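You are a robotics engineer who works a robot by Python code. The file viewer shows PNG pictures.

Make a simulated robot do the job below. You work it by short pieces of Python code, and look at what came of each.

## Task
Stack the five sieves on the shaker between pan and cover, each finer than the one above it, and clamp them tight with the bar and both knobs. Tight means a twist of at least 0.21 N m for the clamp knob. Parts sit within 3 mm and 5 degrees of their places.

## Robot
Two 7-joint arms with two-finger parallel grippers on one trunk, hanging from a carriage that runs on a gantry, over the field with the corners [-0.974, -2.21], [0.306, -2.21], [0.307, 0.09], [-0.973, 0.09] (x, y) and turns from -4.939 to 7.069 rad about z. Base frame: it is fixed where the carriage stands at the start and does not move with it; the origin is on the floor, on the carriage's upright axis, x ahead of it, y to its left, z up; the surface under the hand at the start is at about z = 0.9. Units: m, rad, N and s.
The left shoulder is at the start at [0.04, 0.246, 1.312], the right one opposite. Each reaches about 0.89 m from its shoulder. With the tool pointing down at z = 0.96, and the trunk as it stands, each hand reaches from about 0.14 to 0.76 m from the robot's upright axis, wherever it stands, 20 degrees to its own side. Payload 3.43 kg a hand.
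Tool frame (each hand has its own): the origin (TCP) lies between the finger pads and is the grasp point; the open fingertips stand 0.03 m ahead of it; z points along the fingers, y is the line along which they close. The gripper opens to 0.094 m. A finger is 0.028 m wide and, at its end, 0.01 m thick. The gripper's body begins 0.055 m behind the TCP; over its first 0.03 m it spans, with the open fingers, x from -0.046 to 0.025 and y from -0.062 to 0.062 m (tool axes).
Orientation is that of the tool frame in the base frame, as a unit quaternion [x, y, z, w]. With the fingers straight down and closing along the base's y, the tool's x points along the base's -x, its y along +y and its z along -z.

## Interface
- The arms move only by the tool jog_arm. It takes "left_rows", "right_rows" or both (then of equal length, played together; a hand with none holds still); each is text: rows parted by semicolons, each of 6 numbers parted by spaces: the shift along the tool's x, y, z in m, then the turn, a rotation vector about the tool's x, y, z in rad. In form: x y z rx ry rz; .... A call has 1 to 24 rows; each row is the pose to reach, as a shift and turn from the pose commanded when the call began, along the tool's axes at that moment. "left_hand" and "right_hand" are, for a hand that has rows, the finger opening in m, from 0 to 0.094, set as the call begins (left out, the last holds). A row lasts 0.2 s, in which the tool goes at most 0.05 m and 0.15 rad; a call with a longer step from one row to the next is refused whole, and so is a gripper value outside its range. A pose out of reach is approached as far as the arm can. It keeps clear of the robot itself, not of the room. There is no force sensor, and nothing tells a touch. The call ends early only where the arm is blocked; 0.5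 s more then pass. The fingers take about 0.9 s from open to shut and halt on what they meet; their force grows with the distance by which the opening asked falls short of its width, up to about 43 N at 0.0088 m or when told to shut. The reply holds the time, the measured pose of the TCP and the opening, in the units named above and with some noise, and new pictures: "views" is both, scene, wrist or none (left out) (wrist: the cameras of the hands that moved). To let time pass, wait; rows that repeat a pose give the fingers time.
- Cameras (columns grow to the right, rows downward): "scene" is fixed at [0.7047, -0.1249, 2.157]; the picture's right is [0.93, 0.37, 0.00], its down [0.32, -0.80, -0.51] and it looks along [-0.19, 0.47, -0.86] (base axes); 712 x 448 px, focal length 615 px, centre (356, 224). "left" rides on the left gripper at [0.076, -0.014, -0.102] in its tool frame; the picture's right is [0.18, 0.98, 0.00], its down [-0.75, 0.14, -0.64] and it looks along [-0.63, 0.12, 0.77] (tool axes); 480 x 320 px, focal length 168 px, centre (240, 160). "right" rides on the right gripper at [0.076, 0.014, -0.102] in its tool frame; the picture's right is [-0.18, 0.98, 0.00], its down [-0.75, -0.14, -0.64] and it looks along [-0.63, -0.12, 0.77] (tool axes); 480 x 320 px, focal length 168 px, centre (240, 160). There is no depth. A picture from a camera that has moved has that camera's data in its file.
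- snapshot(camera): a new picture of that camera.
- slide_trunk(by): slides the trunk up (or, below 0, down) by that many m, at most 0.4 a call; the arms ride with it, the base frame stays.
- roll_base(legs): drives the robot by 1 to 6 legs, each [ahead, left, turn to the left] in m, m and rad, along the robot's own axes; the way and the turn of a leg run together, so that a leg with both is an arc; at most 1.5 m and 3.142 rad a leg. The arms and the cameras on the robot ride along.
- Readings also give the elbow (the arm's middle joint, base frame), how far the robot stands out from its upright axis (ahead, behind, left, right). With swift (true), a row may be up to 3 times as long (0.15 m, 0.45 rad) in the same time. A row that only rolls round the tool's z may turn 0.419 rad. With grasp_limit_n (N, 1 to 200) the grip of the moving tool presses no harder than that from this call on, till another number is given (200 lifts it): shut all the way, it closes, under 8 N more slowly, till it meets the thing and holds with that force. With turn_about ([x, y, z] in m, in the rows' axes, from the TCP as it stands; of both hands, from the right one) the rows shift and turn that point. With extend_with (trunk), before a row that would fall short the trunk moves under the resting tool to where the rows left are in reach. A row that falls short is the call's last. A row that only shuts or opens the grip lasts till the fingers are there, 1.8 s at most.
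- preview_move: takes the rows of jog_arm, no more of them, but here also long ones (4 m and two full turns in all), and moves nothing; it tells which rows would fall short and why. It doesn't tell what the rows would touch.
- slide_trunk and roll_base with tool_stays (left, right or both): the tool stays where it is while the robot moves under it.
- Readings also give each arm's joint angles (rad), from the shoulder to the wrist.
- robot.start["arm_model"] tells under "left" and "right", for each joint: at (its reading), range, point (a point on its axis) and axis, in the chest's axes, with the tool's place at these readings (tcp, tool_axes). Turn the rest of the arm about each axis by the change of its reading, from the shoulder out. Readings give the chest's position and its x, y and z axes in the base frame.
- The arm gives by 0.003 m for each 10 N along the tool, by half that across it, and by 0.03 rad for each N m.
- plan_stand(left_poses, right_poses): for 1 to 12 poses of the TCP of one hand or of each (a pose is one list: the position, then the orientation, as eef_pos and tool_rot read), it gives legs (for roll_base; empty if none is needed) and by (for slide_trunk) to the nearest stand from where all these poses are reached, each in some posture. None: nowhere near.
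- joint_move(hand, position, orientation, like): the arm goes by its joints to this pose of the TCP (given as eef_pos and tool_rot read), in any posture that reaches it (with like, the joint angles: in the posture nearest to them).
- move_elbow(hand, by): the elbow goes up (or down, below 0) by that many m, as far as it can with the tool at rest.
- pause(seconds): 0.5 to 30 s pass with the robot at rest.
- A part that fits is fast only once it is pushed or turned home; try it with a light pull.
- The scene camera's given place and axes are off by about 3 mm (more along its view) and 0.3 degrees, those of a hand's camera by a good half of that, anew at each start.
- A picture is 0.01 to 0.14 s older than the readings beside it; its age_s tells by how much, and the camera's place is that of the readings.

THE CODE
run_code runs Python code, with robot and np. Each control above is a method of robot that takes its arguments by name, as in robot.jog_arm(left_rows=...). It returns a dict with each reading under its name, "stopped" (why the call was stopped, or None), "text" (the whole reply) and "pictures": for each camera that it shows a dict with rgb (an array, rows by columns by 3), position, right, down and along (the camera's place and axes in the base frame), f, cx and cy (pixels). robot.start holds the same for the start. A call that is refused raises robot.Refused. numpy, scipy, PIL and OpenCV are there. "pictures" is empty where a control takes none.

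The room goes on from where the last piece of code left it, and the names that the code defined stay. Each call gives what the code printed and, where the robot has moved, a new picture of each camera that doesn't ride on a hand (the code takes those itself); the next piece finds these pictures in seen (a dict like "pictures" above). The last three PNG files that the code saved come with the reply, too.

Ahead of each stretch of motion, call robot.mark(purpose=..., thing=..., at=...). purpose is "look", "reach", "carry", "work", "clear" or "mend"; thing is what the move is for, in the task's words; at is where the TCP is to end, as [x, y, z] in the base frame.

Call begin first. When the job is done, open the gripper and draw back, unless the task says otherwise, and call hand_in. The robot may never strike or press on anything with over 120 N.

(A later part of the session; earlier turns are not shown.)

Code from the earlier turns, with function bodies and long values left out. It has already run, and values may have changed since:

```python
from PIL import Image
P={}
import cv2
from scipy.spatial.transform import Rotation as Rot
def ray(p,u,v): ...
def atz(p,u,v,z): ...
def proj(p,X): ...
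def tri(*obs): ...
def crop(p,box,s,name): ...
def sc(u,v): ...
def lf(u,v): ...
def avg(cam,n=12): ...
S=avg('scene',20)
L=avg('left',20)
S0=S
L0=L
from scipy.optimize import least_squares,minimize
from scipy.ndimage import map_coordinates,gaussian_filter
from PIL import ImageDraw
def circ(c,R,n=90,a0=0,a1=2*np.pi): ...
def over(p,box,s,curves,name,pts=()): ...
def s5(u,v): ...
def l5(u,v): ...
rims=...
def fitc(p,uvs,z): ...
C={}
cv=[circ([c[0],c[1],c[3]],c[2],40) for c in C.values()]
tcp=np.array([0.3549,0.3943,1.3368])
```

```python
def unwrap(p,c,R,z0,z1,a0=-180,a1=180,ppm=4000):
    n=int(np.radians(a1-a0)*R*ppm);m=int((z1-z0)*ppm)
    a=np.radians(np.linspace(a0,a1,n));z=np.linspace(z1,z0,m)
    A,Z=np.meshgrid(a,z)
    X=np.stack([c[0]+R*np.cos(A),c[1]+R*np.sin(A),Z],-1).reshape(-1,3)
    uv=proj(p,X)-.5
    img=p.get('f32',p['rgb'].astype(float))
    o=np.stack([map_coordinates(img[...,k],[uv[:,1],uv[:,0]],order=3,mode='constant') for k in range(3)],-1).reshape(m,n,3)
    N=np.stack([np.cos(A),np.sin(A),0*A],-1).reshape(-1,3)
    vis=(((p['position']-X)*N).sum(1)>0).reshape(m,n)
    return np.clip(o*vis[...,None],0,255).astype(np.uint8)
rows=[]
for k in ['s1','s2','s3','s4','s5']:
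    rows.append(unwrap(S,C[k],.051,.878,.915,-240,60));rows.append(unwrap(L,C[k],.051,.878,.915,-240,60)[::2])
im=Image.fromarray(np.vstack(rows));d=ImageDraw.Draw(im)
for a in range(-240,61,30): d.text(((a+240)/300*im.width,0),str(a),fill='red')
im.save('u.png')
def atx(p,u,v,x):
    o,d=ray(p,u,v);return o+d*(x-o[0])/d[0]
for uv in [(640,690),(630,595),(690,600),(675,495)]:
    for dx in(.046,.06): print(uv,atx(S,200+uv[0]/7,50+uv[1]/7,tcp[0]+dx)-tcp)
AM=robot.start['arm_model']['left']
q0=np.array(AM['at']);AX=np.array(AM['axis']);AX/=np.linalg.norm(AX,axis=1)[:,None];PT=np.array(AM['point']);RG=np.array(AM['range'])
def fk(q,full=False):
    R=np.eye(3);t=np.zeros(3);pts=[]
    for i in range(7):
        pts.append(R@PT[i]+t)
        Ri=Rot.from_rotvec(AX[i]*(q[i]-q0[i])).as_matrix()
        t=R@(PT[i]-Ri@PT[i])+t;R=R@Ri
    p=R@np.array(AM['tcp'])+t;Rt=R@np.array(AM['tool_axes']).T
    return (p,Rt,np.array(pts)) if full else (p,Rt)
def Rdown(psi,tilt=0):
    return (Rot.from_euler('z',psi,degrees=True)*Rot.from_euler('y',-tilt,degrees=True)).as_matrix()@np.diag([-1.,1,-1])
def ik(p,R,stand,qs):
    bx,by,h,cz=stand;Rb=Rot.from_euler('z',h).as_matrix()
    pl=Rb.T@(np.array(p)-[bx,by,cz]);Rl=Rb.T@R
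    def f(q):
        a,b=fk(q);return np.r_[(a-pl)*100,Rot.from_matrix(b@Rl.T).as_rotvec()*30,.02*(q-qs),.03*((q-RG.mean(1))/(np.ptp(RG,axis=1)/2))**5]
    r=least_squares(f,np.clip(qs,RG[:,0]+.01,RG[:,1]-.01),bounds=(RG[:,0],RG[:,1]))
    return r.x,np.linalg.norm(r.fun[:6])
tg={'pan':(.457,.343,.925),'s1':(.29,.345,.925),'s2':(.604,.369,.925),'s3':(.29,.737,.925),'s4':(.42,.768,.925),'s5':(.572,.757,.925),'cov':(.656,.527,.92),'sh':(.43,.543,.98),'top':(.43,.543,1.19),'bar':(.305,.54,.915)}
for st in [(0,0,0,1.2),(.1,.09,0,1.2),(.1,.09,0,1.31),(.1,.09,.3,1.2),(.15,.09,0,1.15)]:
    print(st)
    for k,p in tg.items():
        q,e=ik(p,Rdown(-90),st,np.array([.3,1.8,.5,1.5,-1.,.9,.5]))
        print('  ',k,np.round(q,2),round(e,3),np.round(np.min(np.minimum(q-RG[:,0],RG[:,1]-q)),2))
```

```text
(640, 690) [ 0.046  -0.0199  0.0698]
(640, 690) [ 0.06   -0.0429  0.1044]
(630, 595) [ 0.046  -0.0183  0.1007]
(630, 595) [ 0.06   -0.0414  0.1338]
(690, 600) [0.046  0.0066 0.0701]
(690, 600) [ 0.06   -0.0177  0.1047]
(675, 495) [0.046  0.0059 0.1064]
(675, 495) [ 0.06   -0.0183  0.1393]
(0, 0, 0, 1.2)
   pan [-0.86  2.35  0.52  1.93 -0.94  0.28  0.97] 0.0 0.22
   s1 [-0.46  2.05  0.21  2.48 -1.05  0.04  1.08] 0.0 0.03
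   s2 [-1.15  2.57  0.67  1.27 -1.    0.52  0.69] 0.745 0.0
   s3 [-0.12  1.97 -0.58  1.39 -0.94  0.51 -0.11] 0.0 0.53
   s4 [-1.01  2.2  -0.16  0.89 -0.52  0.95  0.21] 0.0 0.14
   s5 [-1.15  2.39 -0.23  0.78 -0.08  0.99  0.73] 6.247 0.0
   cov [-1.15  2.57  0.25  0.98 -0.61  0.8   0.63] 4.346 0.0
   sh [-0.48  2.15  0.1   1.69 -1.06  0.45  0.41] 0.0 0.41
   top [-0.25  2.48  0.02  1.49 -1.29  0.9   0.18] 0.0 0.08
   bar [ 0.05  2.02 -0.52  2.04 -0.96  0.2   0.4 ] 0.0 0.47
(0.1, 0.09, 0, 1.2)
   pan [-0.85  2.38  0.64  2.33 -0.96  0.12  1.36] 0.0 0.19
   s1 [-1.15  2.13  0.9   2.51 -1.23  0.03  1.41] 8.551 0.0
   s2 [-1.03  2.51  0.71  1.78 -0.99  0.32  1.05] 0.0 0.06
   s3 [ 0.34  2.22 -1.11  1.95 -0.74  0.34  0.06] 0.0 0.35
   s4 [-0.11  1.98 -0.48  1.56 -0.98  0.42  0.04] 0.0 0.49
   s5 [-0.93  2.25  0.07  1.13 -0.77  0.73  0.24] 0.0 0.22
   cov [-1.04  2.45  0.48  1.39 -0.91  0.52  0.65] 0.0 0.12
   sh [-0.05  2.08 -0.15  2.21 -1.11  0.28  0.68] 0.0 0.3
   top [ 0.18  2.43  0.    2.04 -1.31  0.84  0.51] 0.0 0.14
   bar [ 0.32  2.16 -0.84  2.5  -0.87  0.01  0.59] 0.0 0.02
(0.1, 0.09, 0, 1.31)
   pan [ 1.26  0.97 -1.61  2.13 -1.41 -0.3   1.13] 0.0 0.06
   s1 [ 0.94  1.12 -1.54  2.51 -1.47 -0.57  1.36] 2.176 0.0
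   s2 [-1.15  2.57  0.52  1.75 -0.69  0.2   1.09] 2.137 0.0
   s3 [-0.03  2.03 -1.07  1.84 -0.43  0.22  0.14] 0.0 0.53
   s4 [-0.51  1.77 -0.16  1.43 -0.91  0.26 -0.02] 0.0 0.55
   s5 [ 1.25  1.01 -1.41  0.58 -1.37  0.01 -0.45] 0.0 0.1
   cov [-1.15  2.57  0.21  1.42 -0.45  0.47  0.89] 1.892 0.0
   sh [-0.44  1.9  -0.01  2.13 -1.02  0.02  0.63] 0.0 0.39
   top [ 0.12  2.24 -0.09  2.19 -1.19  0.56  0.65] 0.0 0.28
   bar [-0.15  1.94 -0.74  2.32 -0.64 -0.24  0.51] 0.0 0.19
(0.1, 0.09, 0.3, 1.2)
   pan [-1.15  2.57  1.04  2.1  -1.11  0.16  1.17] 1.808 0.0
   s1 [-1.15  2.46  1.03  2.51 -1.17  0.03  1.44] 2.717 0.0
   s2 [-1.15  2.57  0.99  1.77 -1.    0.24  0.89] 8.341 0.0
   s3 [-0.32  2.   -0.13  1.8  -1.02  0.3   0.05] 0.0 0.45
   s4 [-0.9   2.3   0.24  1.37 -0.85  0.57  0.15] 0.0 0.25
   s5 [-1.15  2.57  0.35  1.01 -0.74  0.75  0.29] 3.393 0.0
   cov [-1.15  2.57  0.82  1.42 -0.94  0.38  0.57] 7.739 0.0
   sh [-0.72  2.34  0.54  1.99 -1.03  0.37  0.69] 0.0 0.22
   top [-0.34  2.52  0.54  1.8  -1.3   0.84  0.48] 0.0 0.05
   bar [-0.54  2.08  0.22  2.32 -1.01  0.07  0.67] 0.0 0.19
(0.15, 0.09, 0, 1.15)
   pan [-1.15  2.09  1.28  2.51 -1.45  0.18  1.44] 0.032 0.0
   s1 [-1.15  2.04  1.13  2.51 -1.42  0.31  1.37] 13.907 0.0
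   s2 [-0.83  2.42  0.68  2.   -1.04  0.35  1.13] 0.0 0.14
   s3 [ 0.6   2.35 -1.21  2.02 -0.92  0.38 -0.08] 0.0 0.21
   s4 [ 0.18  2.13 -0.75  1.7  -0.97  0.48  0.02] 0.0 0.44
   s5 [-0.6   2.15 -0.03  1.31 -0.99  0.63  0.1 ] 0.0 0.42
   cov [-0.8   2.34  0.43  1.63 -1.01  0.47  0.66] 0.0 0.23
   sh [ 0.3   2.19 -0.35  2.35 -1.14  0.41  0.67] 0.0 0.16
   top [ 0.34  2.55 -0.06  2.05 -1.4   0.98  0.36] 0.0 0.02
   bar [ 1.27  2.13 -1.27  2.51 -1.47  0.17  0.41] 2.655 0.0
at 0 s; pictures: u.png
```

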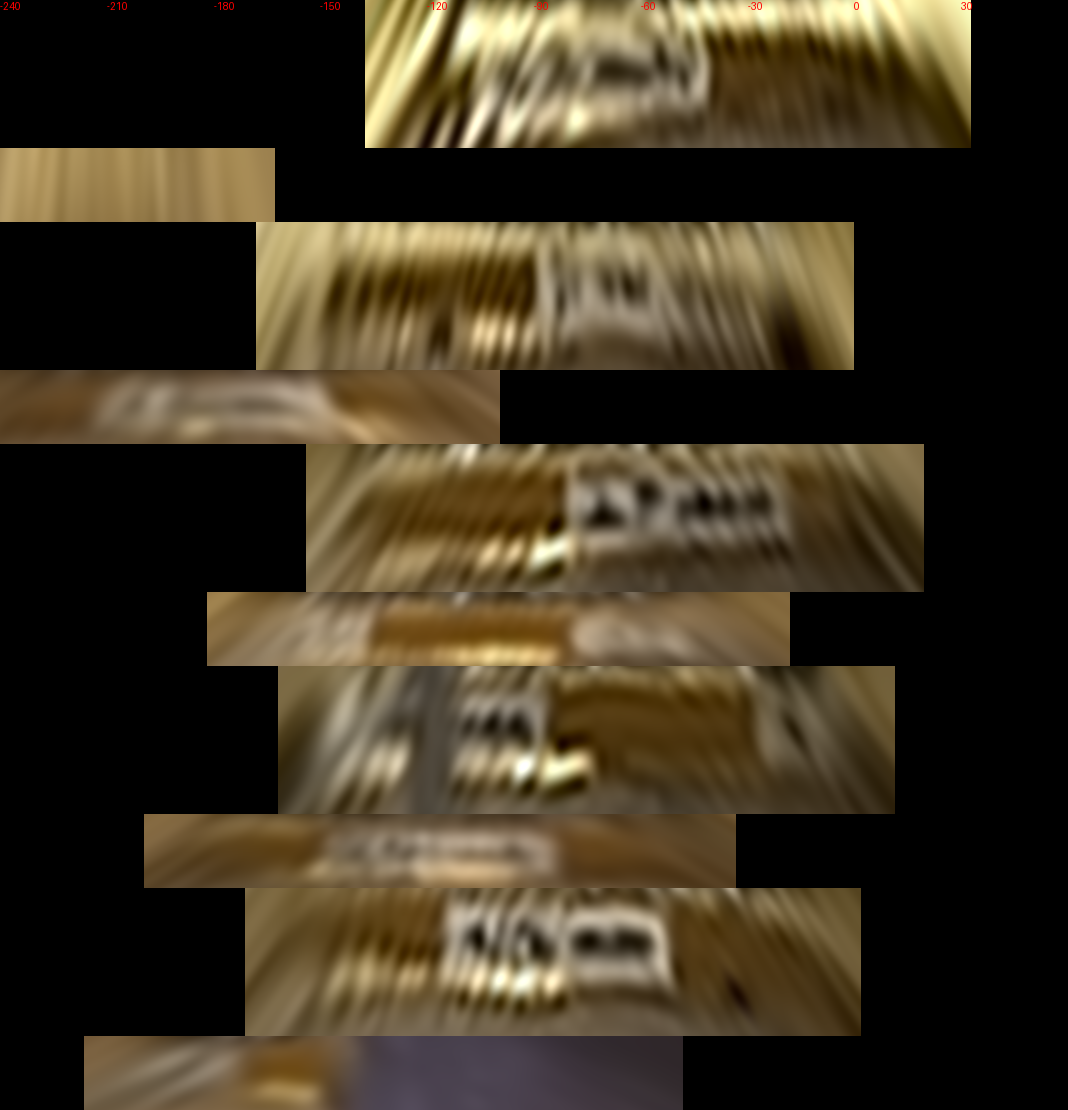

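```python
def rod(a,t):
    K=np.array([[0,-a[2],a[1]],[a[2],0,-a[0]],[-a[1],a[0],0]]);return np.eye(3)+np.sin(t)*K+(1-np.cos(t))*K@K
TA=np.array(AM['tool_axes']).T;TC=np.array(AM['tcp'])
def fkj(q):
    R=np.eye(3);t=np.zeros(3);pts=np.zeros((7,3));ax=np.zeros((7,3))
    for i in range(7):
        pts[i]=R@PT[i]+t;ax[i]=R@AX[i]
        Ri=rod(AX[i],q[i]-q0[i]);t=R@(PT[i]-Ri@PT[i])+t;R=R@Ri
    p=R@TC+t
    return p,R@TA,np.vstack([np.cross(ax,p-pts).T,ax.T]),pts
def ik2(p,R,stand,q,it=40):
    bx,by,h,cz=stand;Rb=rod([0,0,1],h)
    pl=Rb.T@(np.array(p)-[bx,by,cz]);Rl=Rb.T@R;q=q.copy()
    for i in range(it):
        a,b,J,pts=fkj(q);E=Rl@b.T
        e=np.r_[pl-a,.5*np.array([E[2,1]-E[1,2],E[0,2]-E[2,0],E[1,0]-E[0,1]])]
        Ji=J.T@np.linalg.inv(J@J.T+1e-4*np.eye(6))
        g=np.exp(-(q-RG[:,0])/.15)-np.exp(-(RG[:,1]-q)/.15);g=g/(np.abs(g).max()+.02)*.15*(i<it-6)
        dq=Ji@e+(np.eye(7)-Ji@J)@g
        q=np.clip(q+dq/max(1,np.abs(dq).max()/.4),RG[:,0],RG[:,1])
    m=np.min(np.minimum(q-RG[:,0],RG[:,1]-q))
    return q,(m if np.linalg.norm(e)<3e-3 else -np.linalg.norm(e)),pts@Rb.T+[bx,by,cz]
tg.update({'kA':(.48,.471,1.15),'kB':(.48,.611,1.15),'knob':(.373,.527,.92)})
import itertools,time
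t=time.time();res=[]
for st in itertools.product([.05,.1,.15,.2,.25],[.04,.09],[-.8,-.6,-.4,-.2,0],[1.2,1.27,1.33]):
    ms=[ik2(p,Rdown(-90),st,np.array([0,2.,0,1.8,-1.,.5,.5]),25)[1] for k,p in tg.items()]
    res.append((min(ms),st,np.round(ms,2)))
res.sort(key=lambda r:-r[0]);print(list(tg),time.time()-t)
for r in res[:15]: print(r)
```

```text
['pan', 's1', 's2', 's3', 's4', 's5', 'cov', 'sh', 'top', 'bar', 'kA', 'kB', 'knob'] 25.37454128265381
(np.float64(-0.06310646550058222), (0.05, 0.04, -0.4, 1.33), array([ 0.31, -0.06,  0.24,  0.49,  0.73,  0.38,  0.12,  0.46,  0.14,
        0.36,  0.29,  0.28,  0.42]))
(np.float64(-0.06836852085849324), (0.05, 0.04, -0.6, 1.33), array([ 0.22, -0.07,  0.63,  0.21,  0.24,  0.64,  0.67,  0.27, -0.06,
        0.37,  0.1 ,  0.1 ,  0.41]))
(np.float64(-0.09498075162555676), (0.1, 0.04, -0.2, 1.33), array([ 0.1 , -0.09,  0.09,  0.55,  0.78, -0.09,  0.02,  0.42,  0.23,
        0.3 ,  0.28,  0.33,  0.36]))
(np.float64(-0.11111836823538182), (0.05, 0.09, -0.4, 1.33), array([ 0.19, -0.11,  0.16,  0.45,  0.65,  0.3 ,  0.14,  0.36,  0.15,
        0.24,  0.25,  0.27,  0.31]))
(np.float64(-0.1258387279418731), (0.1, 0.09, -0.2, 1.33), array([ 0.09, -0.13,  0.04,  0.5 ,  0.72,  0.11,  0.03,  0.31,  0.21,
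        0.19,  0.19,  0.33,  0.26]))
(np.float64(-0.12683312448437165), (0.05, 0.09, -0.2, 1.33), array([ 0.08, -0.02, -0.02,  0.57,  0.7 , -0.13, -0.09,  0.44,  0.29,
        0.26,  0.35,  0.36,  0.36]))
(np.float64(-0.12880380069584635), (0.1, 0.04, -0.4, 1.33), array([ 0.17, -0.13,  0.2 ,  0.35,  0.65,  0.54,  0.29,  0.37,  0.05,
        0.31,  0.21,  0.19,  0.34]))
(np.float64(-0.13038550389204745), (0.15, 0.04, 0, 1.33), array([ 0.06, -0.11, -0.01,  0.62,  0.55, -0.13, -0.05,  0.39,  0.29,
        0.27,  0.25,  0.37,  0.34]))
(np.float64(-0.13107002021901948), (0.15, 0.09, 0, 1.33), array([-0.02, -0.13, -0.06,  0.58,  0.65, -0.01, -0.05,  0.28,  0.17,
        0.16,  0.16,  0.37,  0.24]))
(np.float64(-0.14045720584508362), (0.05, 0.09, 0, 1.27), array([ 0.07, -0.08, -0.11,  0.6 ,  0.44, -0.13, -0.14,  0.48,  0.23,
        0.23,  0.24,  0.26,  0.36]))
(np.float64(-0.14481074228535507), (0.05, 0.09, -0.6, 1.33), array([ 0.18, -0.14,  0.49,  0.2 ,  0.37,  0.8 ,  0.64,  0.27, -0.04,
        0.27,  0.14,  0.08,  0.3 ]))
(np.float64(-0.15304330145171555), (0.1, 0.09, 0, 1.33), array([-0.02, -0.03, -0.13,  0.66,  0.27, -0.15, -0.14,  0.41,  0.31,
        0.24,  0.33,  0.37,  0.36]))
(np.float64(-0.15704341600190366), (0.15, 0.04, -0.4, 1.33), array([ 0.06, -0.16,  0.4 ,  0.25,  0.51,  0.81,  0.62,  0.27, -0.04,
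        0.29,  0.09,  0.1 ,  0.28]))
(np.float64(-0.16223865254841446), (0.25, 0.04, -0.2, 1.33), array([-0.07, -0.16,  0.17,  0.35,  0.57,  0.77,  0.51,  0.17, -0.04,
        0.24, -0.1 ,  0.11,  0.2 ]))
(np.float64(-0.16286717239006532), (0.15, 0.04, -0.2, 1.33), array([ 0.16, -0.16,  0.16,  0.5 ,  0.7 ,  0.21,  0.16,  0.31,  0.15,
        0.26,  0.14,  0.28,  0.28]))
at 0 s; pictures: none, as the robot has not moved
```

```python
t=time.time();res=[]
for st in itertools.product([-.05,0,.05,.1],[-.1,-.05,0,.04],[-.7,-.55,-.4,-.25],[1.25,1.31,1.36]):
    ms=[ik2(p,Rdown(-90),st,np.array([0,2.,0,1.8,-1.,.5,.5]),25)[1] for k,p in tg.items()]
    res.append((round(min(ms),2),st,np.round(ms,2)))
res.sort(key=lambda r:-r[0]);print(list(tg),time.time()-t)
np.set_printoptions(linewidth=200)
for r in res[:15]: print(r)
```

```text
['pan', 's1', 's2', 's3', 's4', 's5', 'cov', 'sh', 'top', 'bar', 'kA', 'kB', 'knob'] 31.551560878753662
(np.float64(0.03), (0.1, 0, -0.4, 1.36), array([0.28, 0.03, 0.35, 0.19, 0.51, 0.4 , 0.35, 0.44, 0.08, 0.48, 0.24, 0.25, 0.5 ]))
(np.float64(0.02), (0.05, 0.04, -0.55, 1.36), array([0.3 , 0.02, 0.49, 0.18, 0.16, 0.57, 0.51, 0.39, 0.02, 0.45, 0.19, 0.19, 0.48]))
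(np.float64(0.02), (0.05, 0.04, -0.4, 1.36), array([0.37, 0.02, 0.11, 0.41, 0.8 , 0.36, 0.16, 0.52, 0.18, 0.42, 0.33, 0.32, 0.48]))
(np.float64(-0.03), (0.1, 0.04, -0.4, 1.36), array([ 0.24, -0.03,  0.24,  0.25,  0.64,  0.6 ,  0.33,  0.42,  0.08,  0.38,  0.21,  0.23,  0.4 ]))
(np.float64(-0.04), (0, 0.04, -0.55, 1.36), array([ 0.43,  0.07,  0.29,  0.2 ,  0.3 , -0.04,  0.23,  0.47,  0.12,  0.5 ,  0.28,  0.29,  0.56]))
(np.float64(-0.04), (0.05, 0, -0.4, 1.36), array([ 0.4 ,  0.07,  0.21,  0.28,  0.75, -0.04,  0.15,  0.52,  0.18,  0.52,  0.32,  0.34,  0.57]))
(np.float64(-0.04), (0.1, 0.04, -0.25, 1.36), array([ 0.24, -0.01,  0.04,  0.62,  0.81,  0.43, -0.04,  0.45,  0.23,  0.36,  0.26,  0.35,  0.41]))
(np.float64(-0.05), (0.05, 0, -0.55, 1.31), array([ 0.24, -0.05,  0.63,  0.28,  0.24,  0.33,  0.57,  0.27, -0.02,  0.32,  0.12,  0.16,  0.35]))
(np.float64(-0.06), (0, 0.04, -0.55, 1.31), array([ 0.33, -0.06,  0.2 ,  0.36,  0.52, -0.05,  0.12,  0.36,  0.07,  0.35,  0.21,  0.22,  0.41]))
(np.float64(-0.07), (0.1, 0, -0.25, 1.36), array([ 0.36,  0.03,  0.07,  0.63,  0.89,  0.21, -0.07,  0.55,  0.22,  0.46,  0.35,  0.36,  0.51]))
(np.float64(-0.1), (-0.05, 0.04, -0.7, 1.25), array([ 0.34, -0.1 ,  0.61,  0.21,  0.41, -0.05,  0.67,  0.2 , -0.02,  0.11,  0.1 ,  0.15,  0.2 ]))
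(np.float64(-0.1), (0.05, -0.05, -0.55, 1.25), array([ 0.24, -0.06,  0.57,  0.31,  0.14, -0.1 ,  0.7 ,  0.17, -0.04,  0.12,  0.05,  0.16,  0.19]))
(np.float64(-0.1), (0.1, 0.04, -0.55, 1.36), array([ 0.19, -0.01,  0.6 ,  0.15,  0.14,  0.69,  0.75,  0.33, -0.1 ,  0.15,  0.08,  0.07,  0.42]))
(np.float64(-0.12), (0.1, 0, -0.55, 1.31), array([ 0.13, -0.09,  0.55,  0.19,  0.25,  0.45,  0.73,  0.18, -0.12,  0.28,  0.01,  0.06,  0.31]))
(np.float64(-0.12), (0.1, 0, -0.4, 1.31), array([ 0.17, -0.12,  0.39,  0.37,  0.61,  0.24,  0.3 ,  0.32,  0.03,  0.34,  0.17,  0.19,  0.38]))
at 0 s; pictures: none, as the robot has not moved
```

```python
for st in [(.075,.02,-.42,1.312),(.075,.02,-.42,1.35),(.07,.03,-.38,1.312),(.09,.01,-.38,1.312)]:
    print(st,{k:round(ik2(p,Rdown(-90),st,np.array([0,2.,0,1.8,-1.,.5,.5]),30)[1],2).item() for k,p in tg.items()})
    for psi in(-135,-180,-225):
        ph=np.radians(psi-90);p=[.342+.05*np.cos(ph),.345+.05*np.sin(ph),.925]
        q,m,_=ik2(p,Rdown(psi),st,np.array([0,2.,0,1.8,-1.,.5,.5+np.radians(psi+90)]),30);print('   s1',psi,q.round(2),round(m,2))
rs=[robot.snapshot(camera='left') for i in range(10)]
print(rs[0].keys())
print(np.array([np.r_[r['pictures']['left']['position'],r['pictures']['left']['along']] for r in rs]))
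```

```text
(0.075, 0.02, -0.42, 1.312) {'pan': 0.21, 's1': -0.13, 's2': 0.2, 's3': 0.4, 's4': 0.67, 's5': 0.4, 'cov': 0.2, 'sh': 0.35, 'top': 0.05, 'bar': 0.35, 'kA': 0.2, 'kB': 0.21, 'knob': 0.39}
   s1 -135 [ 0.66  2.11 -1.83  2.51 -0.48 -0.46 -0.28] -0.03
   s1 -180 [ 0.61  2.09 -1.68  2.47 -0.55 -0.36 -1.  ] 0.04
   s1 -225 [ 0.53  2.01 -1.49  2.44 -0.65 -0.33 -1.65] 0.08
(0.075, 0.02, -0.42, 1.35) {'pan': 0.29, 's1': -0.01, 's2': 0.26, 's3': 0.27, 's4': 0.65, 's5': 0.41, 'cov': 0.28, 'sh': 0.44, 'top': 0.1, 'bar': 0.43, 'kA': 0.26, 'kB': 0.25, 'knob': 0.46}
   s1 -135 [ 0.57  1.96 -1.86  2.45 -0.34 -0.51 -0.31] 0.06
   s1 -180 [ 0.53  1.96 -1.71  2.39 -0.44 -0.41 -1.02] 0.13
   s1 -225 [ 0.46  1.9  -1.51  2.35 -0.56 -0.38 -1.69] 0.16
(0.07, 0.03, -0.38, 1.312) {'pan': 0.23, 's1': -0.13, 's2': 0.35, 's3': 0.46, 's4': 0.68, 's5': 0.41, 'cov': 0.27, 'sh': 0.41, 'top': 0.1, 'bar': 0.33, 'kA': 0.25, 'kB': 0.24, 'knob': 0.38}
   s1 -135 [ 0.59  2.03 -1.68  2.51 -0.56 -0.48 -0.17] -0.05
   s1 -180 [ 0.55  2.01 -1.54  2.48 -0.63 -0.38 -0.91] 0.04
   s1 -225 [ 0.46  1.93 -1.33  2.43 -0.74 -0.34 -1.58] 0.08
(0.09, 0.01, -0.38, 1.312) {'pan': 0.2, 's1': -0.13, 's2': 0.18, 's3': 0.43, 's4': 0.69, 's5': 0.38, 'cov': 0.18, 'sh': 0.36, 'top': 0.07, 'bar': 0.36, 'kA': 0.21, 'kB': 0.22, 'knob': 0.4}
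   s1 -135 [ 0.66  2.11 -1.83  2.51 -0.48 -0.46 -0.33] -0.03
   s1 -180 [ 0.61  2.08 -1.68  2.47 -0.55 -0.36 -1.04] 0.04
   s1 -225 [ 0.53  2.   -1.48  2.44 -0.65 -0.33 -1.68] 0.07
dict_keys(['stopped', 'text', 'taken', 'pictures'])
[[ 0.2776  0.3797  1.4376  0.6312  0.1189 -0.7664]
 [ 0.2776  0.3797  1.4376  0.6312  0.1189 -0.7664]
 [ 0.2776  0.3797  1.4376  0.6312  0.1189 -0.7664]
 [ 0.2776  0.3797  1.4376  0.6312  0.1189 -0.7664]
 [ 0.2776  0.3797  1.4376  0.6312  0.1189 -0.7664]
 [ 0.2776  0.3797  1.4376  0.6312  0.1189 -0.7664]
 [ 0.2776  0.3797  1.4376  0.6312  0.1189 -0.7664]
 [ 0.2776  0.3797  1.4376  0.6312  0.1189 -0.7664]
 [ 0.2776  0.3797  1.4376  0.6312  0.1189 -0.7664]
 [ 0.2776  0.3797  1.4376  0.6312  0.1189 -0.7664]]
at 0 s; pictures: none, as the robot has not moved
```

```python
th=-.39;M=np.array([[np.sin(th)/th,-(1-np.cos(th))/th],[(1-np.cos(th))/th,np.sin(th)/th]])
al=np.linalg.solve(M,[.07,.025]);print(al)
robot.mark(purpose='reach',thing='pan',at=[0.457,0.343,0.925])
r=robot.roll_base(legs=[[float(al[0]),float(al[1]),th]]);print(r['text'])
last=r
L1=avg('left',8);print({k:L1[k] for k in('position','right','down','along')})
Image.fromarray(L1['rgb']).resize((1440,960),Image.BICUBIC).save('l.png')
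```

```text
[0.0642 0.0383]
time_s: 1.8
left_eef_pos: [0.5469, 0.2562, 1.336]
left_tool_rot: [0.191, 0.982, 0.0, 0.0]
left_gripper_width: 0.0941
left_joint angles: [0.031, 2.419, 0.321, 1.979, -1.443, 0.899, 2.173]
left_elbow: [0.3019, 0.4299, 1.5725]
right_eef_pos: [0.4309, -0.5246, 1.2837]
right_tool_rot: [0.192, 0.981, 0.0, 0.0]
right_gripper_width: 0.094
right_joint angles: [2.318, -0.213, 2.098, 1.328, 1.461, 0.78, -2.529]
right_elbow: [0.2717, -0.271, 1.529]
trunk travel left (down, up): [-0.465, 0.316]
robot x, y, heading: [0.0679, 0.0223, -0.386]
stands out: [0.595, 0.094, 0.546, 0.469]
chest position: [0.0703, 0.0253, 1.3112]
chest axes: [[0.9265, -0.3763, 0.0001], [0.3763, 0.9265, -0.0001], [0.0, 0.0001, 1.0]]
{'position': array([0.471 , 0.273 , 1.4382]), 'right': array([0.1993, 0.9799, 0.0016]), 'down': array([ 0.7506, -0.1537,  0.6426]), 'along': array([ 0.6299, -0.1269, -0.7662])}
at 2 s; pictures: scene, l.png
```

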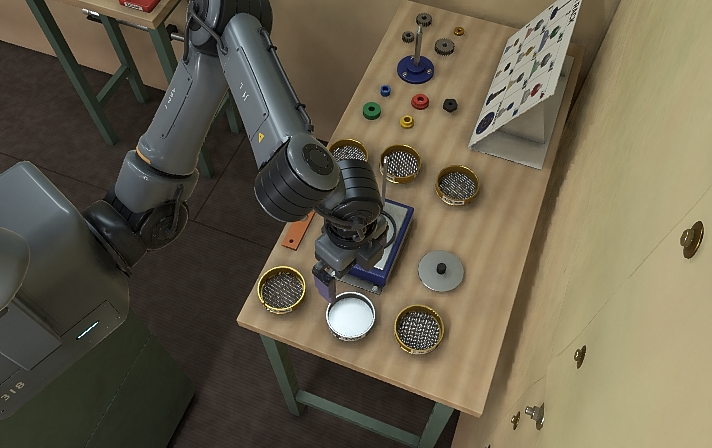

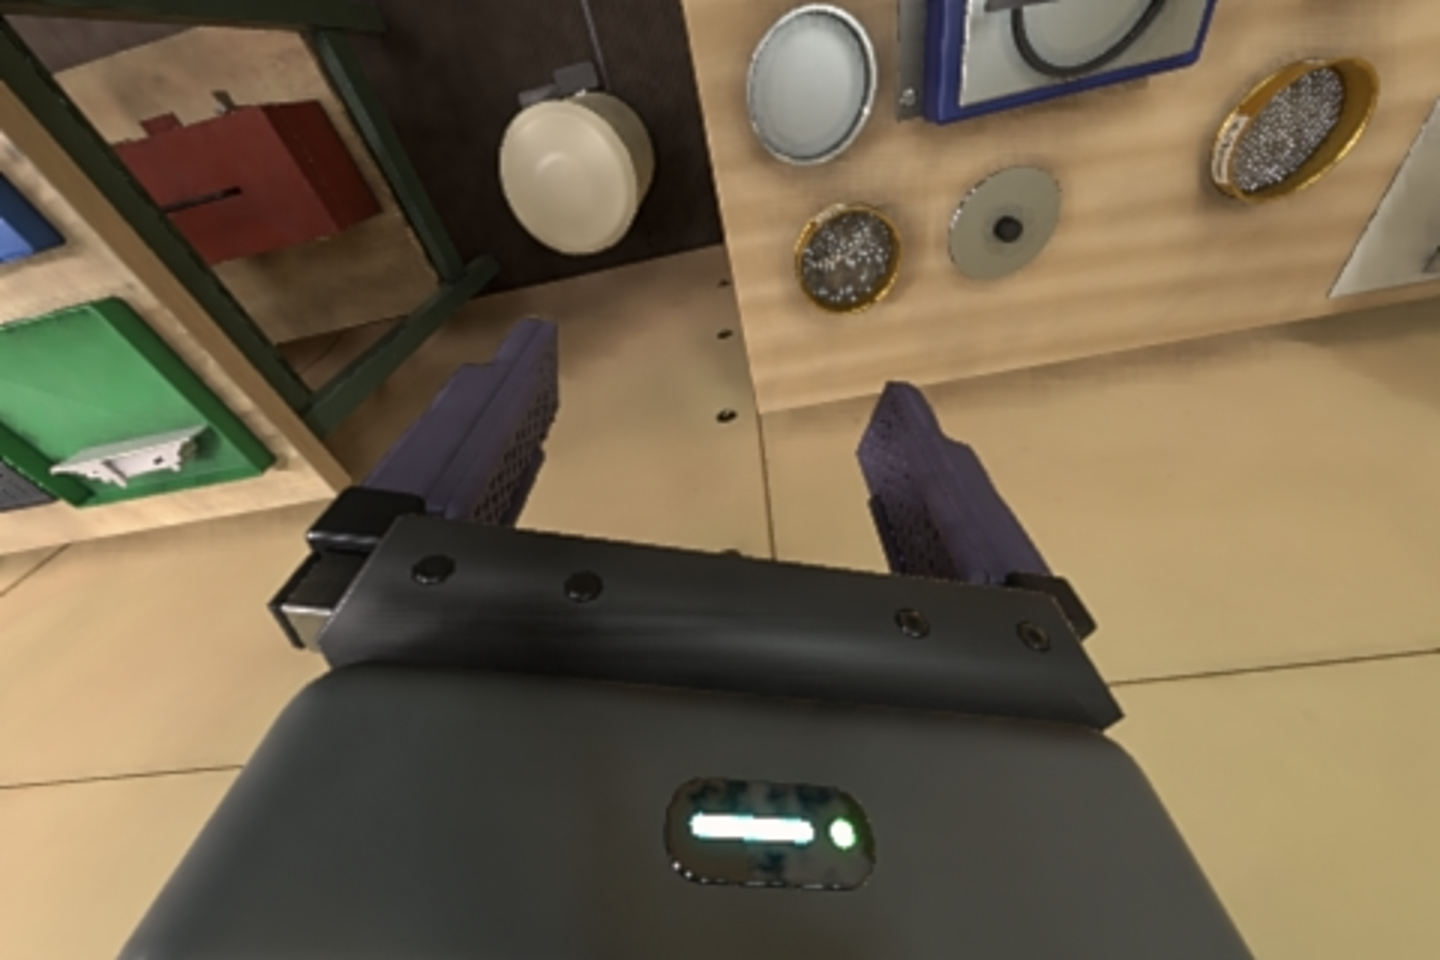

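```python
def camT(p):
    T=np.eye(4);T[:3,0]=p['right'];T[:3,1]=p['down'];T[:3,2]=p['along'];T[:3,3]=p['position']
    T[:3,:3]=Rot.from_matrix(T[:3,:3]).as_matrix();return T
def toolT(r,h='left'):
    T=np.eye(4);T[:3,:3]=Rot.from_quat(r[h+'_tool_rot']).as_matrix();T[:3,3]=r[h+'_eef_pos'];return T
def t6(T): return np.r_[T[:3,3],Rot.from_matrix(T[:3,:3]).as_rotvec()]
inv=np.linalg.inv
l2=robot.snapshot(camera='left')['pictures']['left'];r2=robot.snapshot(camera='right')['pictures']['right']
print(t6(camT(l2))-t6(camT(L1)))
print(t6(inv(camT(P['left']))@camT(P['right'])));print(t6(inv(camT(l2))@camT(r2)))
print(t6(inv(toolT(robot.start))@camT(L0)));print(t6(inv(toolT(last))@camT(l2)))
print(t6(inv(toolT(robot.start,'right'))@camT(P['right'])));print(t6(inv(toolT(last,'right'))@camT(r2)))
print(robot.preview_move(left_rows='0 0 0.1 0 0 0;0 0 0.3 0 0 0.8'))
```

```text
[-0. -0.  0. -0. -0.  0.]
[-0.7615  0.0034  0.0707  0.0007 -0.2373  0.2844]
[-0.7624  0.0038  0.0701 -0.0004 -0.2384  0.2819]
[ 0.0775 -0.0148 -0.1006 -0.5824 -0.4824  1.322 ]
[ 0.0767 -0.0129 -0.1022 -0.5816 -0.4815  1.3273]
[ 0.0738  0.0149 -0.1025 -0.5064 -0.6111  1.6748]
[ 0.0755  0.0135 -0.102  -0.5068 -0.6092  1.6744]
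{'stopped': None, 'text': 'every row is in reach', 'every row is in reach': '', 'pictures': {}}
at 2 s; pictures: scene
```

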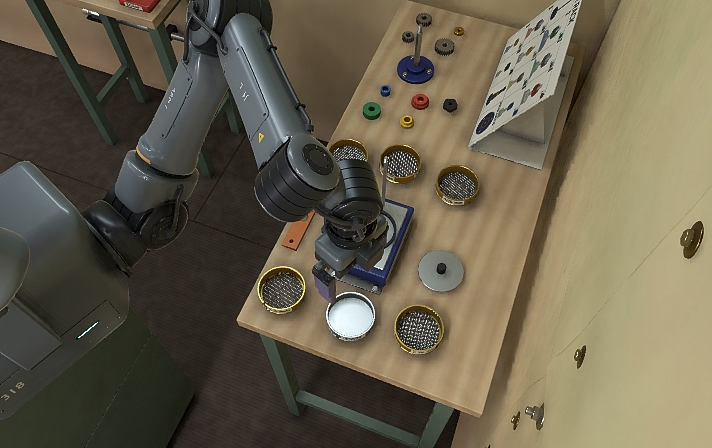

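```python
def P2T(w):
    T=np.eye(4);T[:3,:3]=Rdown(w[3],w[4] if len(w)>4 else 0);T[:3,3]=w[:3];return T
CW=np.array([.5469,.2564,1.3364,-22.1,0.]);CMD=P2T(CW)
LOG=[]
def full(w): return np.r_[w,0.][:5].astype(float)
def path(wps,v=.04,w=7.0,blend=.04,ease=True,start=None,n=None):
    W=[CW.copy() if start is None else full(start)]+[full(x) for x in wps]
    sc=np.array([1,1,1,v/w,v/w])
    def L_(a,b): d=(b-a)*sc;return max(np.linalg.norm(d[:3]),np.linalg.norm(d[3:]))
    pts=[W[0]]
    for i in range(1,len(W)-1):
        la,lb=L_(W[i-1],W[i]),L_(W[i],W[i+1]);b=blend[i-1] if np.ndim(blend) else blend
        A=W[i]+(W[i-1]-W[i])*min(b/la,.5 if i>1 else .9);B=W[i]+(W[i+1]-W[i])*min(b/lb,.5 if i<len(W)-2 else .9)
        for t in np.linspace(0,1,12): pts.append((1-t)**2*A+2*t*(1-t)*W[i]+t*t*B)
    pts.append(W[-1]);pts=np.array(pts)
    s=np.r_[0,np.cumsum([L_(a,b)+1e-9 for a,b in zip(pts[:-1],pts[1:])])]
    for N in ([n] if n else range(1,200)):
        k=np.arange(N);wt=np.minimum(1,np.minimum((k+1)/2.2,(N-k)/3.0)) if ease else np.ones(N)
        if s[-1]*wt.max()/wt.sum()<=v*(wt.max() if ease else 1)*1.0001: break
    ss=np.cumsum(wt)/wt.sum()*s[-1]
    return np.stack([np.interp(ss,s,pts[:,j]) for j in range(5)],-1)
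def rowtxt(ws,C0): return ';'.join(' '.join('%.5f'%x for x in t6(inv(C0)@P2T(w))) for w in ws)
def prev(ws):
    ws=list(ws)
    if len(ws)>24: ws=[ws[int(round(i))] for i in np.linspace(0,len(ws)-1,24)]
    return robot.preview_move(left_rows=rowtxt(ws,CMD))['text']
def show(r):
    M=toolT(r);e=M[:3,3]-CMD[:3,3];er=Rot.from_matrix(M[:3,:3]@CMD[:3,:3].T).as_rotvec()
    print('t',r['time_s'],'cmd',CW,'err mm',(e*1e3).round(1),'mrad',(er*1e3).round(0),'w',r['left_gripper_width'],'q',r['left_joint angles'],'chest',r['chest position'][2],'stopped',r['stopped'])
def run(ws,hand=None,**kw):
    global CW,CMD,last
    ws=[full(w) for w in ws]
    nch=int(np.ceil(len(ws)/24))
    for ch in np.array_split(np.array(ws),nch):
        a=dict(left_rows=rowtxt(ch,CMD),**kw)
        if hand is not None: a['left_hand']=float(hand)
        r=robot.jog_arm(**a);last=r;CW=ch[-1].copy();CMD=P2T(CW);show(r);LOG.append((CW.copy(),r))
        if r['stopped']: print(r['text']);raise RuntimeError('stopped')
    return r
def gp(c,psi,z,R=.0505):
    y=np.array([-np.sin(np.radians(psi)),np.cos(np.radians(psi))]);return np.array([c[0]-R*y[0],c[1]-R*y[1],z,psi,0])
g=gp(C['pan'],-72,.975)
ws=path([g+[0,0,.09,0,0],g],blend=.07);print(len(ws),prev(ws))
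robot.mark(purpose='reach',thing='pan',at=[float(g[0]),float(g[1]),0.922])
run(ws,hand=.03)
L2=avg('left',12);S2=avg('scene',3)
def big(p,name='l.png',s=3): Image.fromarray(p['rgb']).resize((480*s,320*s),Image.BICUBIC).save(name)
big(L2)
```

```text
12 every row is in reach
t 4.7 cmd [  0.4589   0.3275   0.975  -72.       0.    ] err mm [-2.  -0.2  0.8] mrad [-3. -0.  5.] w 0.0302 q [0.143, 1.852, -0.641, 2.388, -1.023, -0.143, 1.37] chest 1.3136 stopped None
at 5 s; pictures: scene, l.png
```

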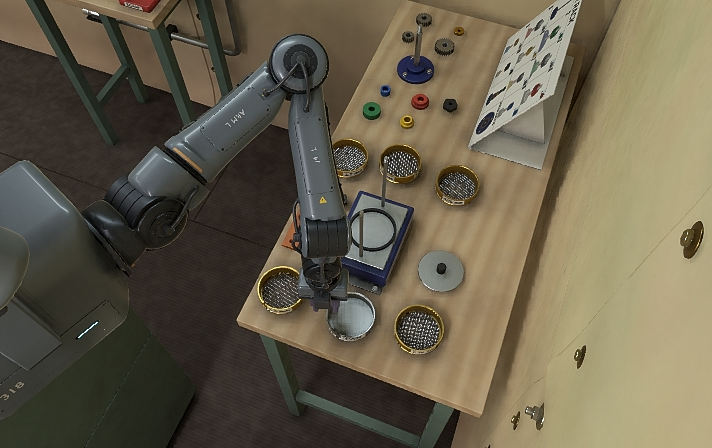

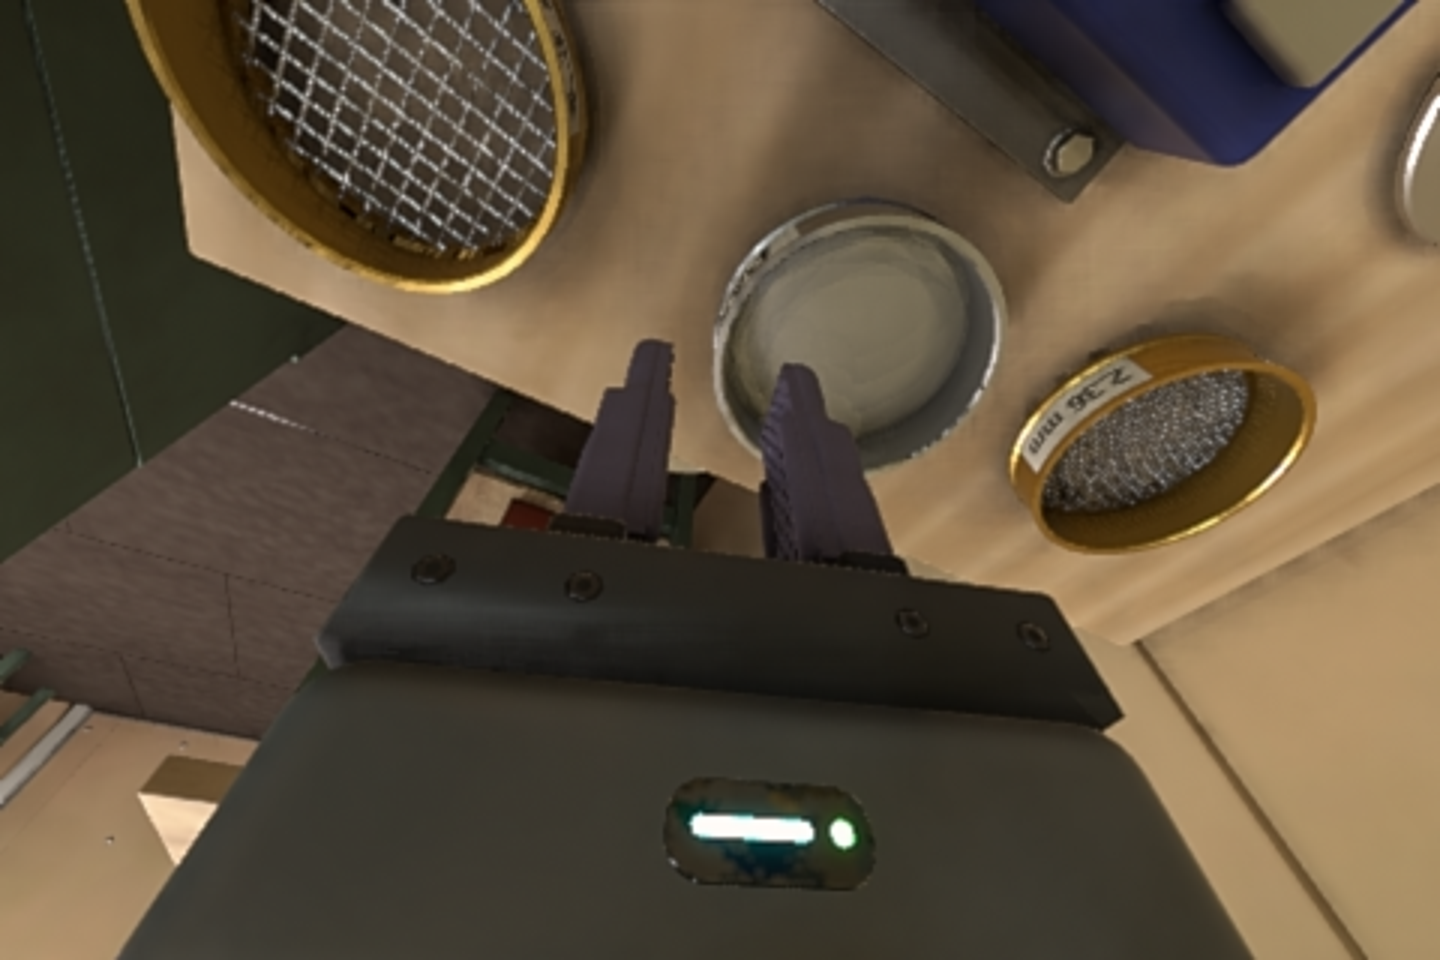

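```python
def samp(p,X,order=1):
    uv=proj(p,X.reshape(-1,3))-.5
    img=p.get('f32',p['rgb'].astype(float))
    return np.stack([map_coordinates(img[...,k],[uv[:,1],uv[:,0]],order=order,mode='constant') for k in range(3)],-1).reshape(*X.shape[:-1],3)
def ortho(p,c,z,h=.07,ppm=4000,circles=(),grid=True):
    n=int(2*h*ppm);g=(np.arange(n)+.5)/ppm-h
    X,Y=np.meshgrid(c[0]+g,c[1]-g)
    o=np.clip(samp(p,np.stack([X,Y,np.full_like(X,z)],-1),3),0,255).astype(np.uint8)
    im=Image.fromarray(o);d=ImageDraw.Draw(im)
    for R in circles:
        for a in np.radians(np.arange(0,360,6)):
            x,y=n/2+R*ppm*np.cos(a),n/2-R*ppm*np.sin(a);d.rectangle([x-1,y-1,x,y],fill='red')
    d.line([n/2-5,n/2,n/2+5,n/2],fill='red');d.line([n/2,n/2-5,n/2,n/2+5],fill='red')
    return np.array(im)
def tile(rows,name='o.png'):
    rows=[np.hstack(r) if isinstance(r,list) else r for r in rows];W=max(r.shape[1] for r in rows)
    Image.fromarray(np.vstack([np.pad(r,((0,2),(0,W-r.shape[1]),(0,0))) for r in rows])).save(name)
tile([[ortho(p,C[k],.910,.065,3000,[.052]) for p in (S0,L0,L1,L2)] for k in('pan','s2','s1')])
tile([[ortho(L2,C['s1'],.889,.05,7000),ortho(L2,C['s2'],.889,.05,7000)],unwrap(L2,C['s2'],.051,.875,.915,120,240,7000),unwrap(L2,C['s1'],.051,.875,.915,-20,100,7000),unwrap(L1,C['s5'],.051,.875,.915,-145,-25,7000)],'u.png')
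```

```text
at 5 s; pictures: o.png, u.png
```

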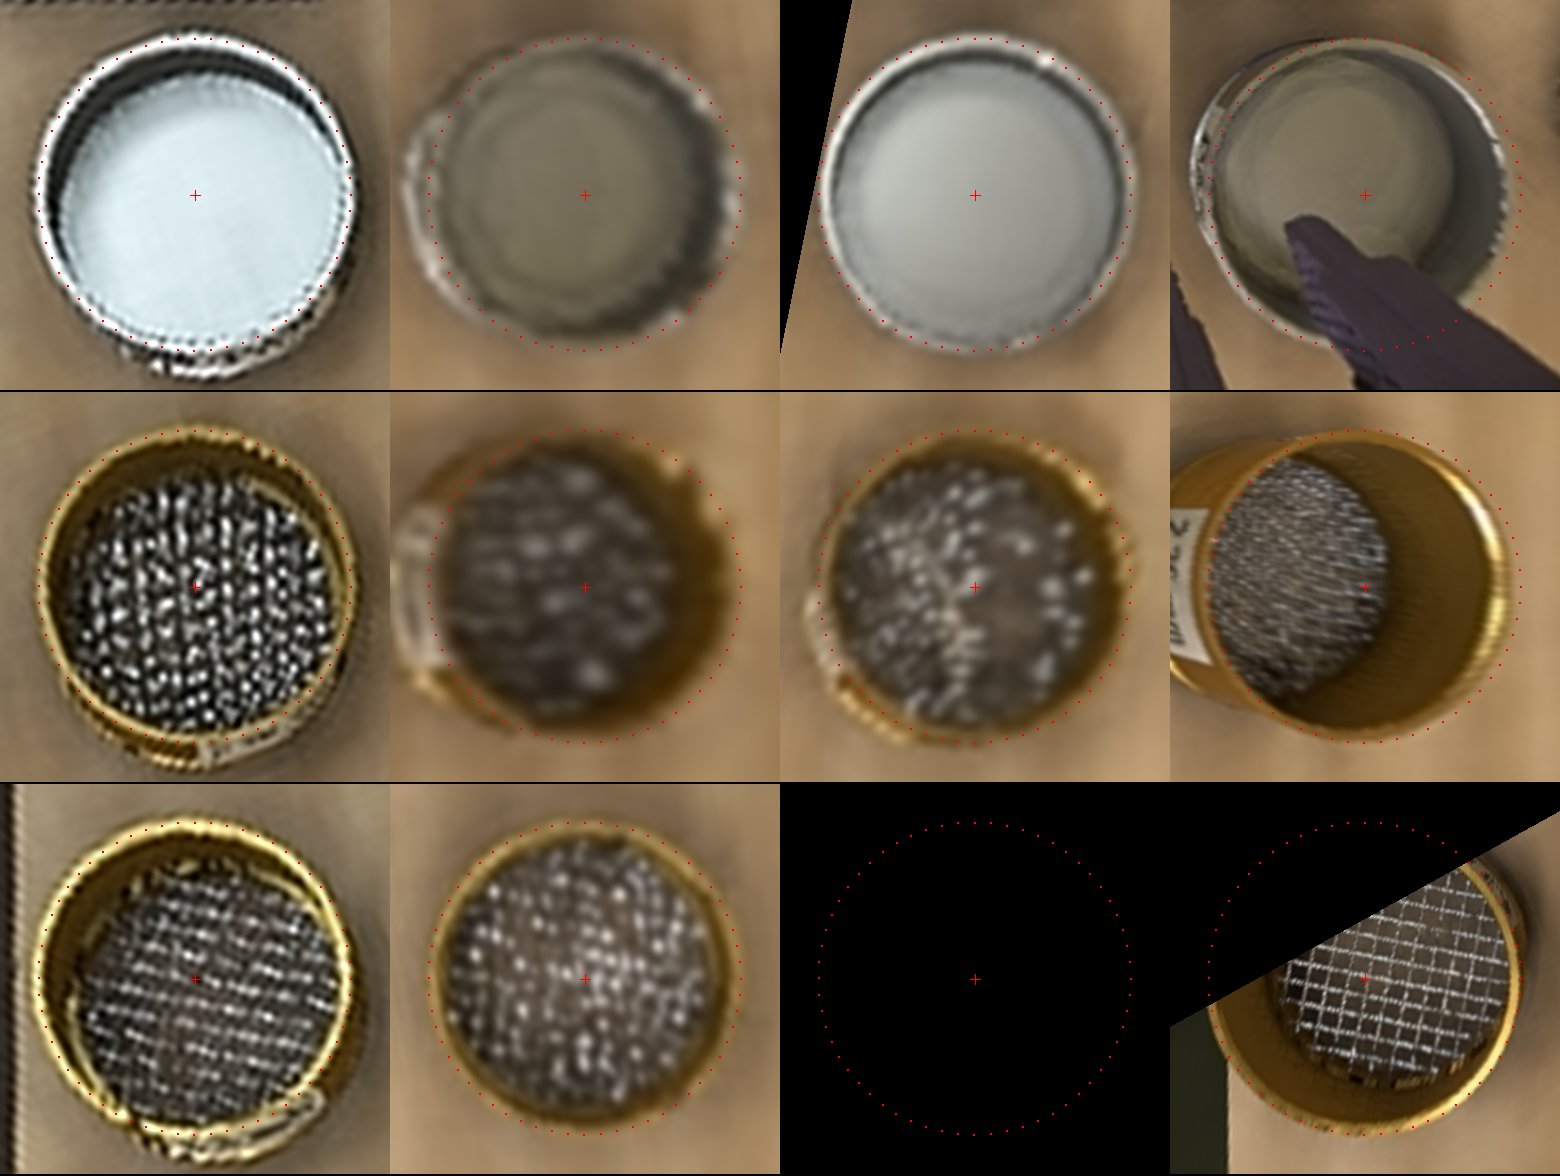

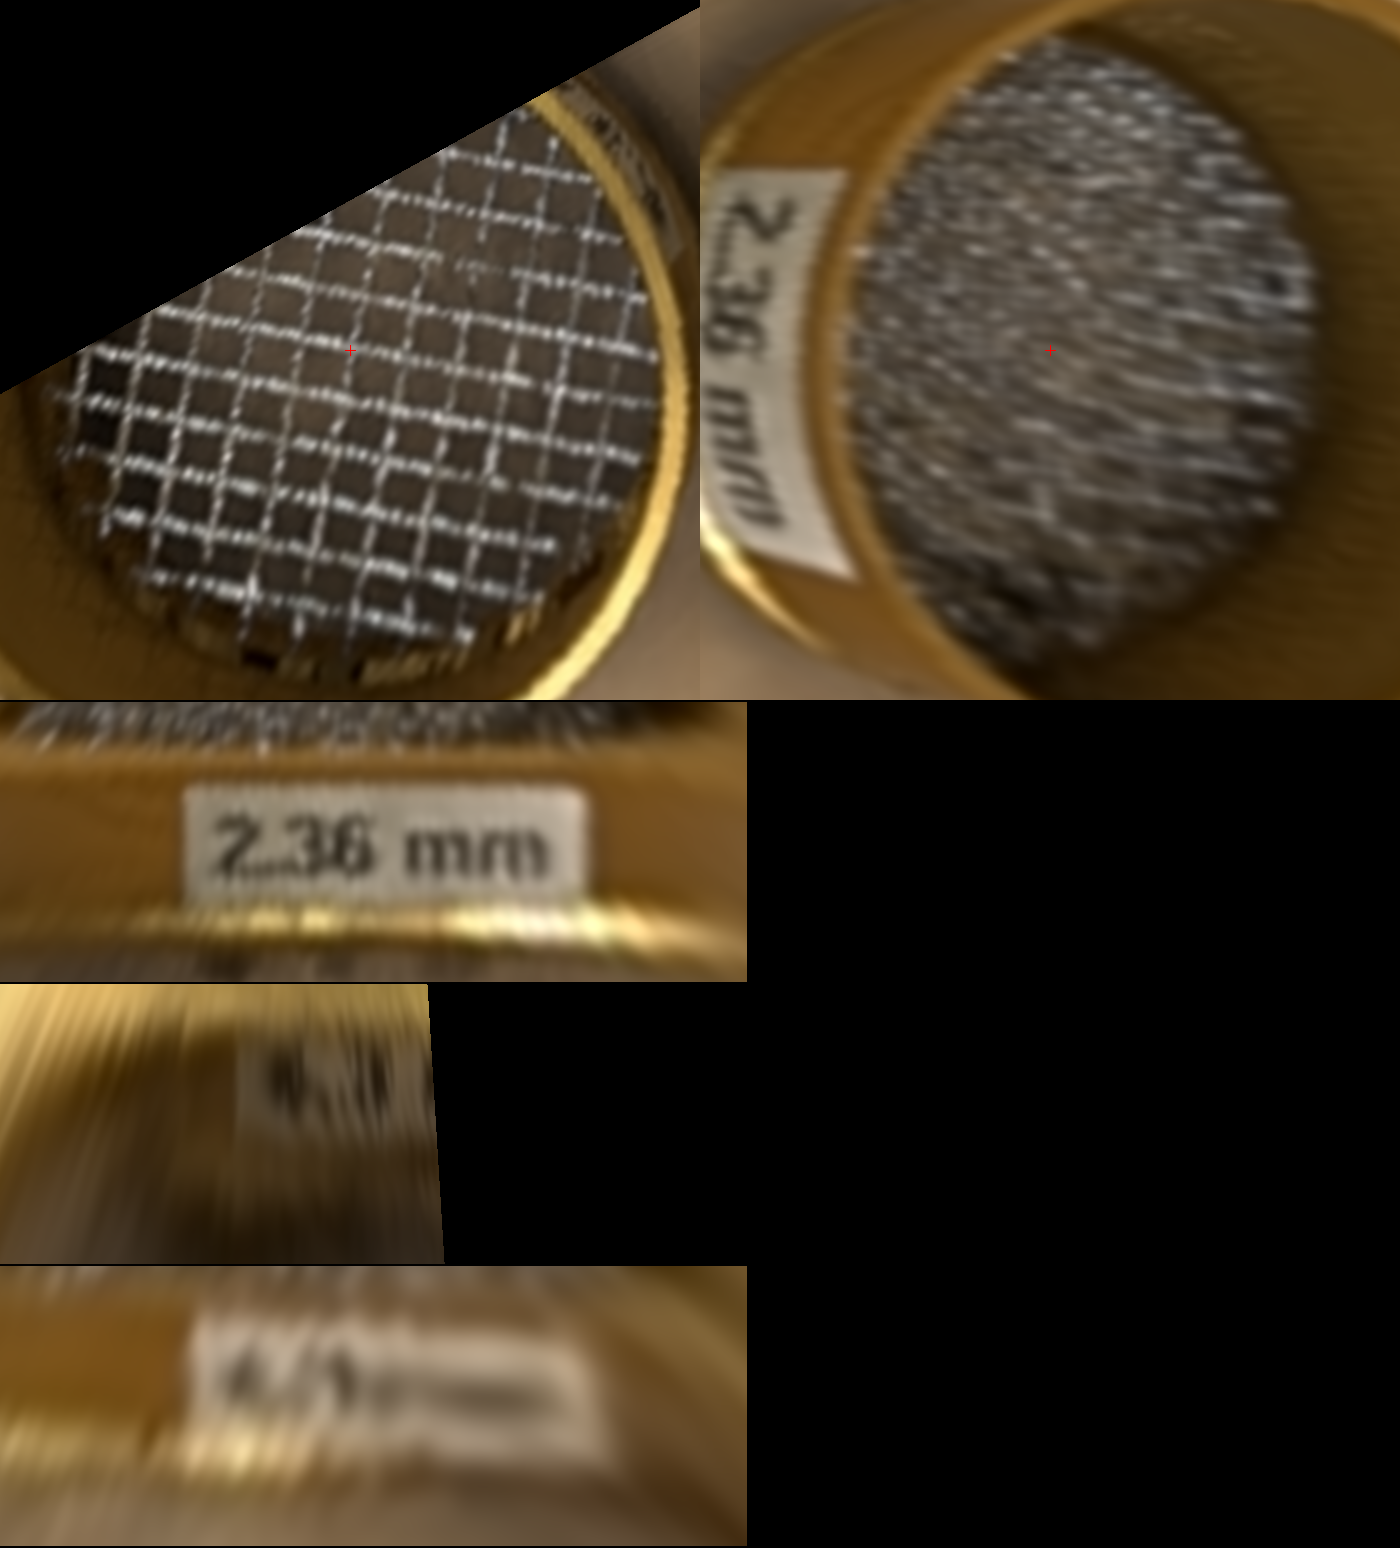

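```python
def gimg(p):
    if 'g' not in p:
        img=p.get('f32',p['rgb'].astype(float))
        p['g']=[cv2.GaussianBlur(np.sqrt(img[...,k]+5)*10,(0,0),.5) for k in range(3)]
    return p['g']
def edgeval(p,c,R,a,mask=None,Rm=None):
    e=np.stack([np.cos(a),np.sin(a),0*a],-1);tn=np.stack([-np.sin(a),np.cos(a),0*a],-1)
    if Rm is not None: e=e@Rm.T;tn=tn@Rm.T
    X=np.array(c)+R*e;uv=proj(p,X);t=proj(p,X+1e-4*tn)-uv;t/=np.linalg.norm(t,axis=1)[:,None];nn=np.stack([t[:,1],-t[:,0]],-1)
    A=uv-.5+.6*nn;B=uv-.5-.6*nn
    d=np.stack([map_coordinates(g,[A[:,1],A[:,0]],order=1,mode='nearest')-map_coordinates(g,[B[:,1],B[:,0]],order=1,mode='nearest') for g in gimg(p)],-1)
    v=np.linalg.norm(d,axis=1);H,W=p['rgb'].shape[:2]
    return np.sqrt(v+1)*((uv[:,0]>1)&(uv[:,0]<W-1)&(uv[:,1]>1)&(uv[:,1]<H-1))
AA=np.radians(np.arange(0,360,1.5))
def fitrim(p,c,z,Rs=(.049,.052),a=AA,rng=.005,freeR=False):
    f=lambda q,Rs=Rs:-sum(edgeval(p,[q[0],q[1],z],R,a).mean() for R in Rs)
    g=np.arange(-rng,rng+1e-6,.001)
    b=min(((f([c[0]+i,c[1]+j]),c[0]+i,c[1]+j) for i in g for j in g))
    x0=np.array(b[1:]);fun=f
    if freeR: x0=np.r_[x0,Rs];fun=lambda q:f(q[:2],q[2:])
    r=minimize(fun,x0,method='Nelder-Mead',options=dict(initial_simplex=np.vstack([x0,x0+.0006*np.eye(len(x0))]),xatol=2e-5,fatol=1e-4))
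    return r.x,-r.fun
for k in('pan','s2','s1'):
    for n,p in(('S0',S0),('L0',L0),('L1',L1),('L2',L2)):
        if k=='s1' and n=='L1':continue
        print(k,n,*[fitrim(p,C[k],z,freeR=True)[0] for z in(.905,.908)])
```

```text
pan S0 [0.5069 0.3428 0.0511 0.0511] [0.5073 0.3416 0.051  0.051 ]
pan L0 [0.506  0.3437 0.0499 0.0499] [0.5047 0.3439 0.0496 0.0496]
pan L1 [0.5064 0.3398 0.0489 0.0518] [0.5081 0.3432 0.0493 0.0534]
pan L2 [0.5063 0.3419 0.0499 0.0529] [0.5048 0.3429 0.049  0.052 ]
s2 S0 [0.654  0.3711 0.0498 0.0498] [0.6541 0.3699 0.0497 0.0497]
s2 L0 [0.6565 0.3689 0.0492 0.0492] [0.6544 0.369  0.0489 0.0489]
s2 L1 [0.6557 0.3692 0.049  0.049 ] [0.6547 0.3686 0.0488 0.0488]
s2 L2 [0.6554 0.3684 0.0492 0.0537] [0.6513 0.3689 0.0484 0.0527]
s1 S0 [0.3403 0.3476 0.0494 0.0514] [0.3399 0.3459 0.0496 0.0496]
s1 L0 [0.3423 0.3445 0.0495 0.0495] [0.3419 0.3447 0.0492 0.0492]
s1 L2 [0.3395 0.3433 0.0498 0.0529] [0.3401 0.3445 0.0496 0.0528]
at 5 s; pictures: none, as the robot has not moved
```

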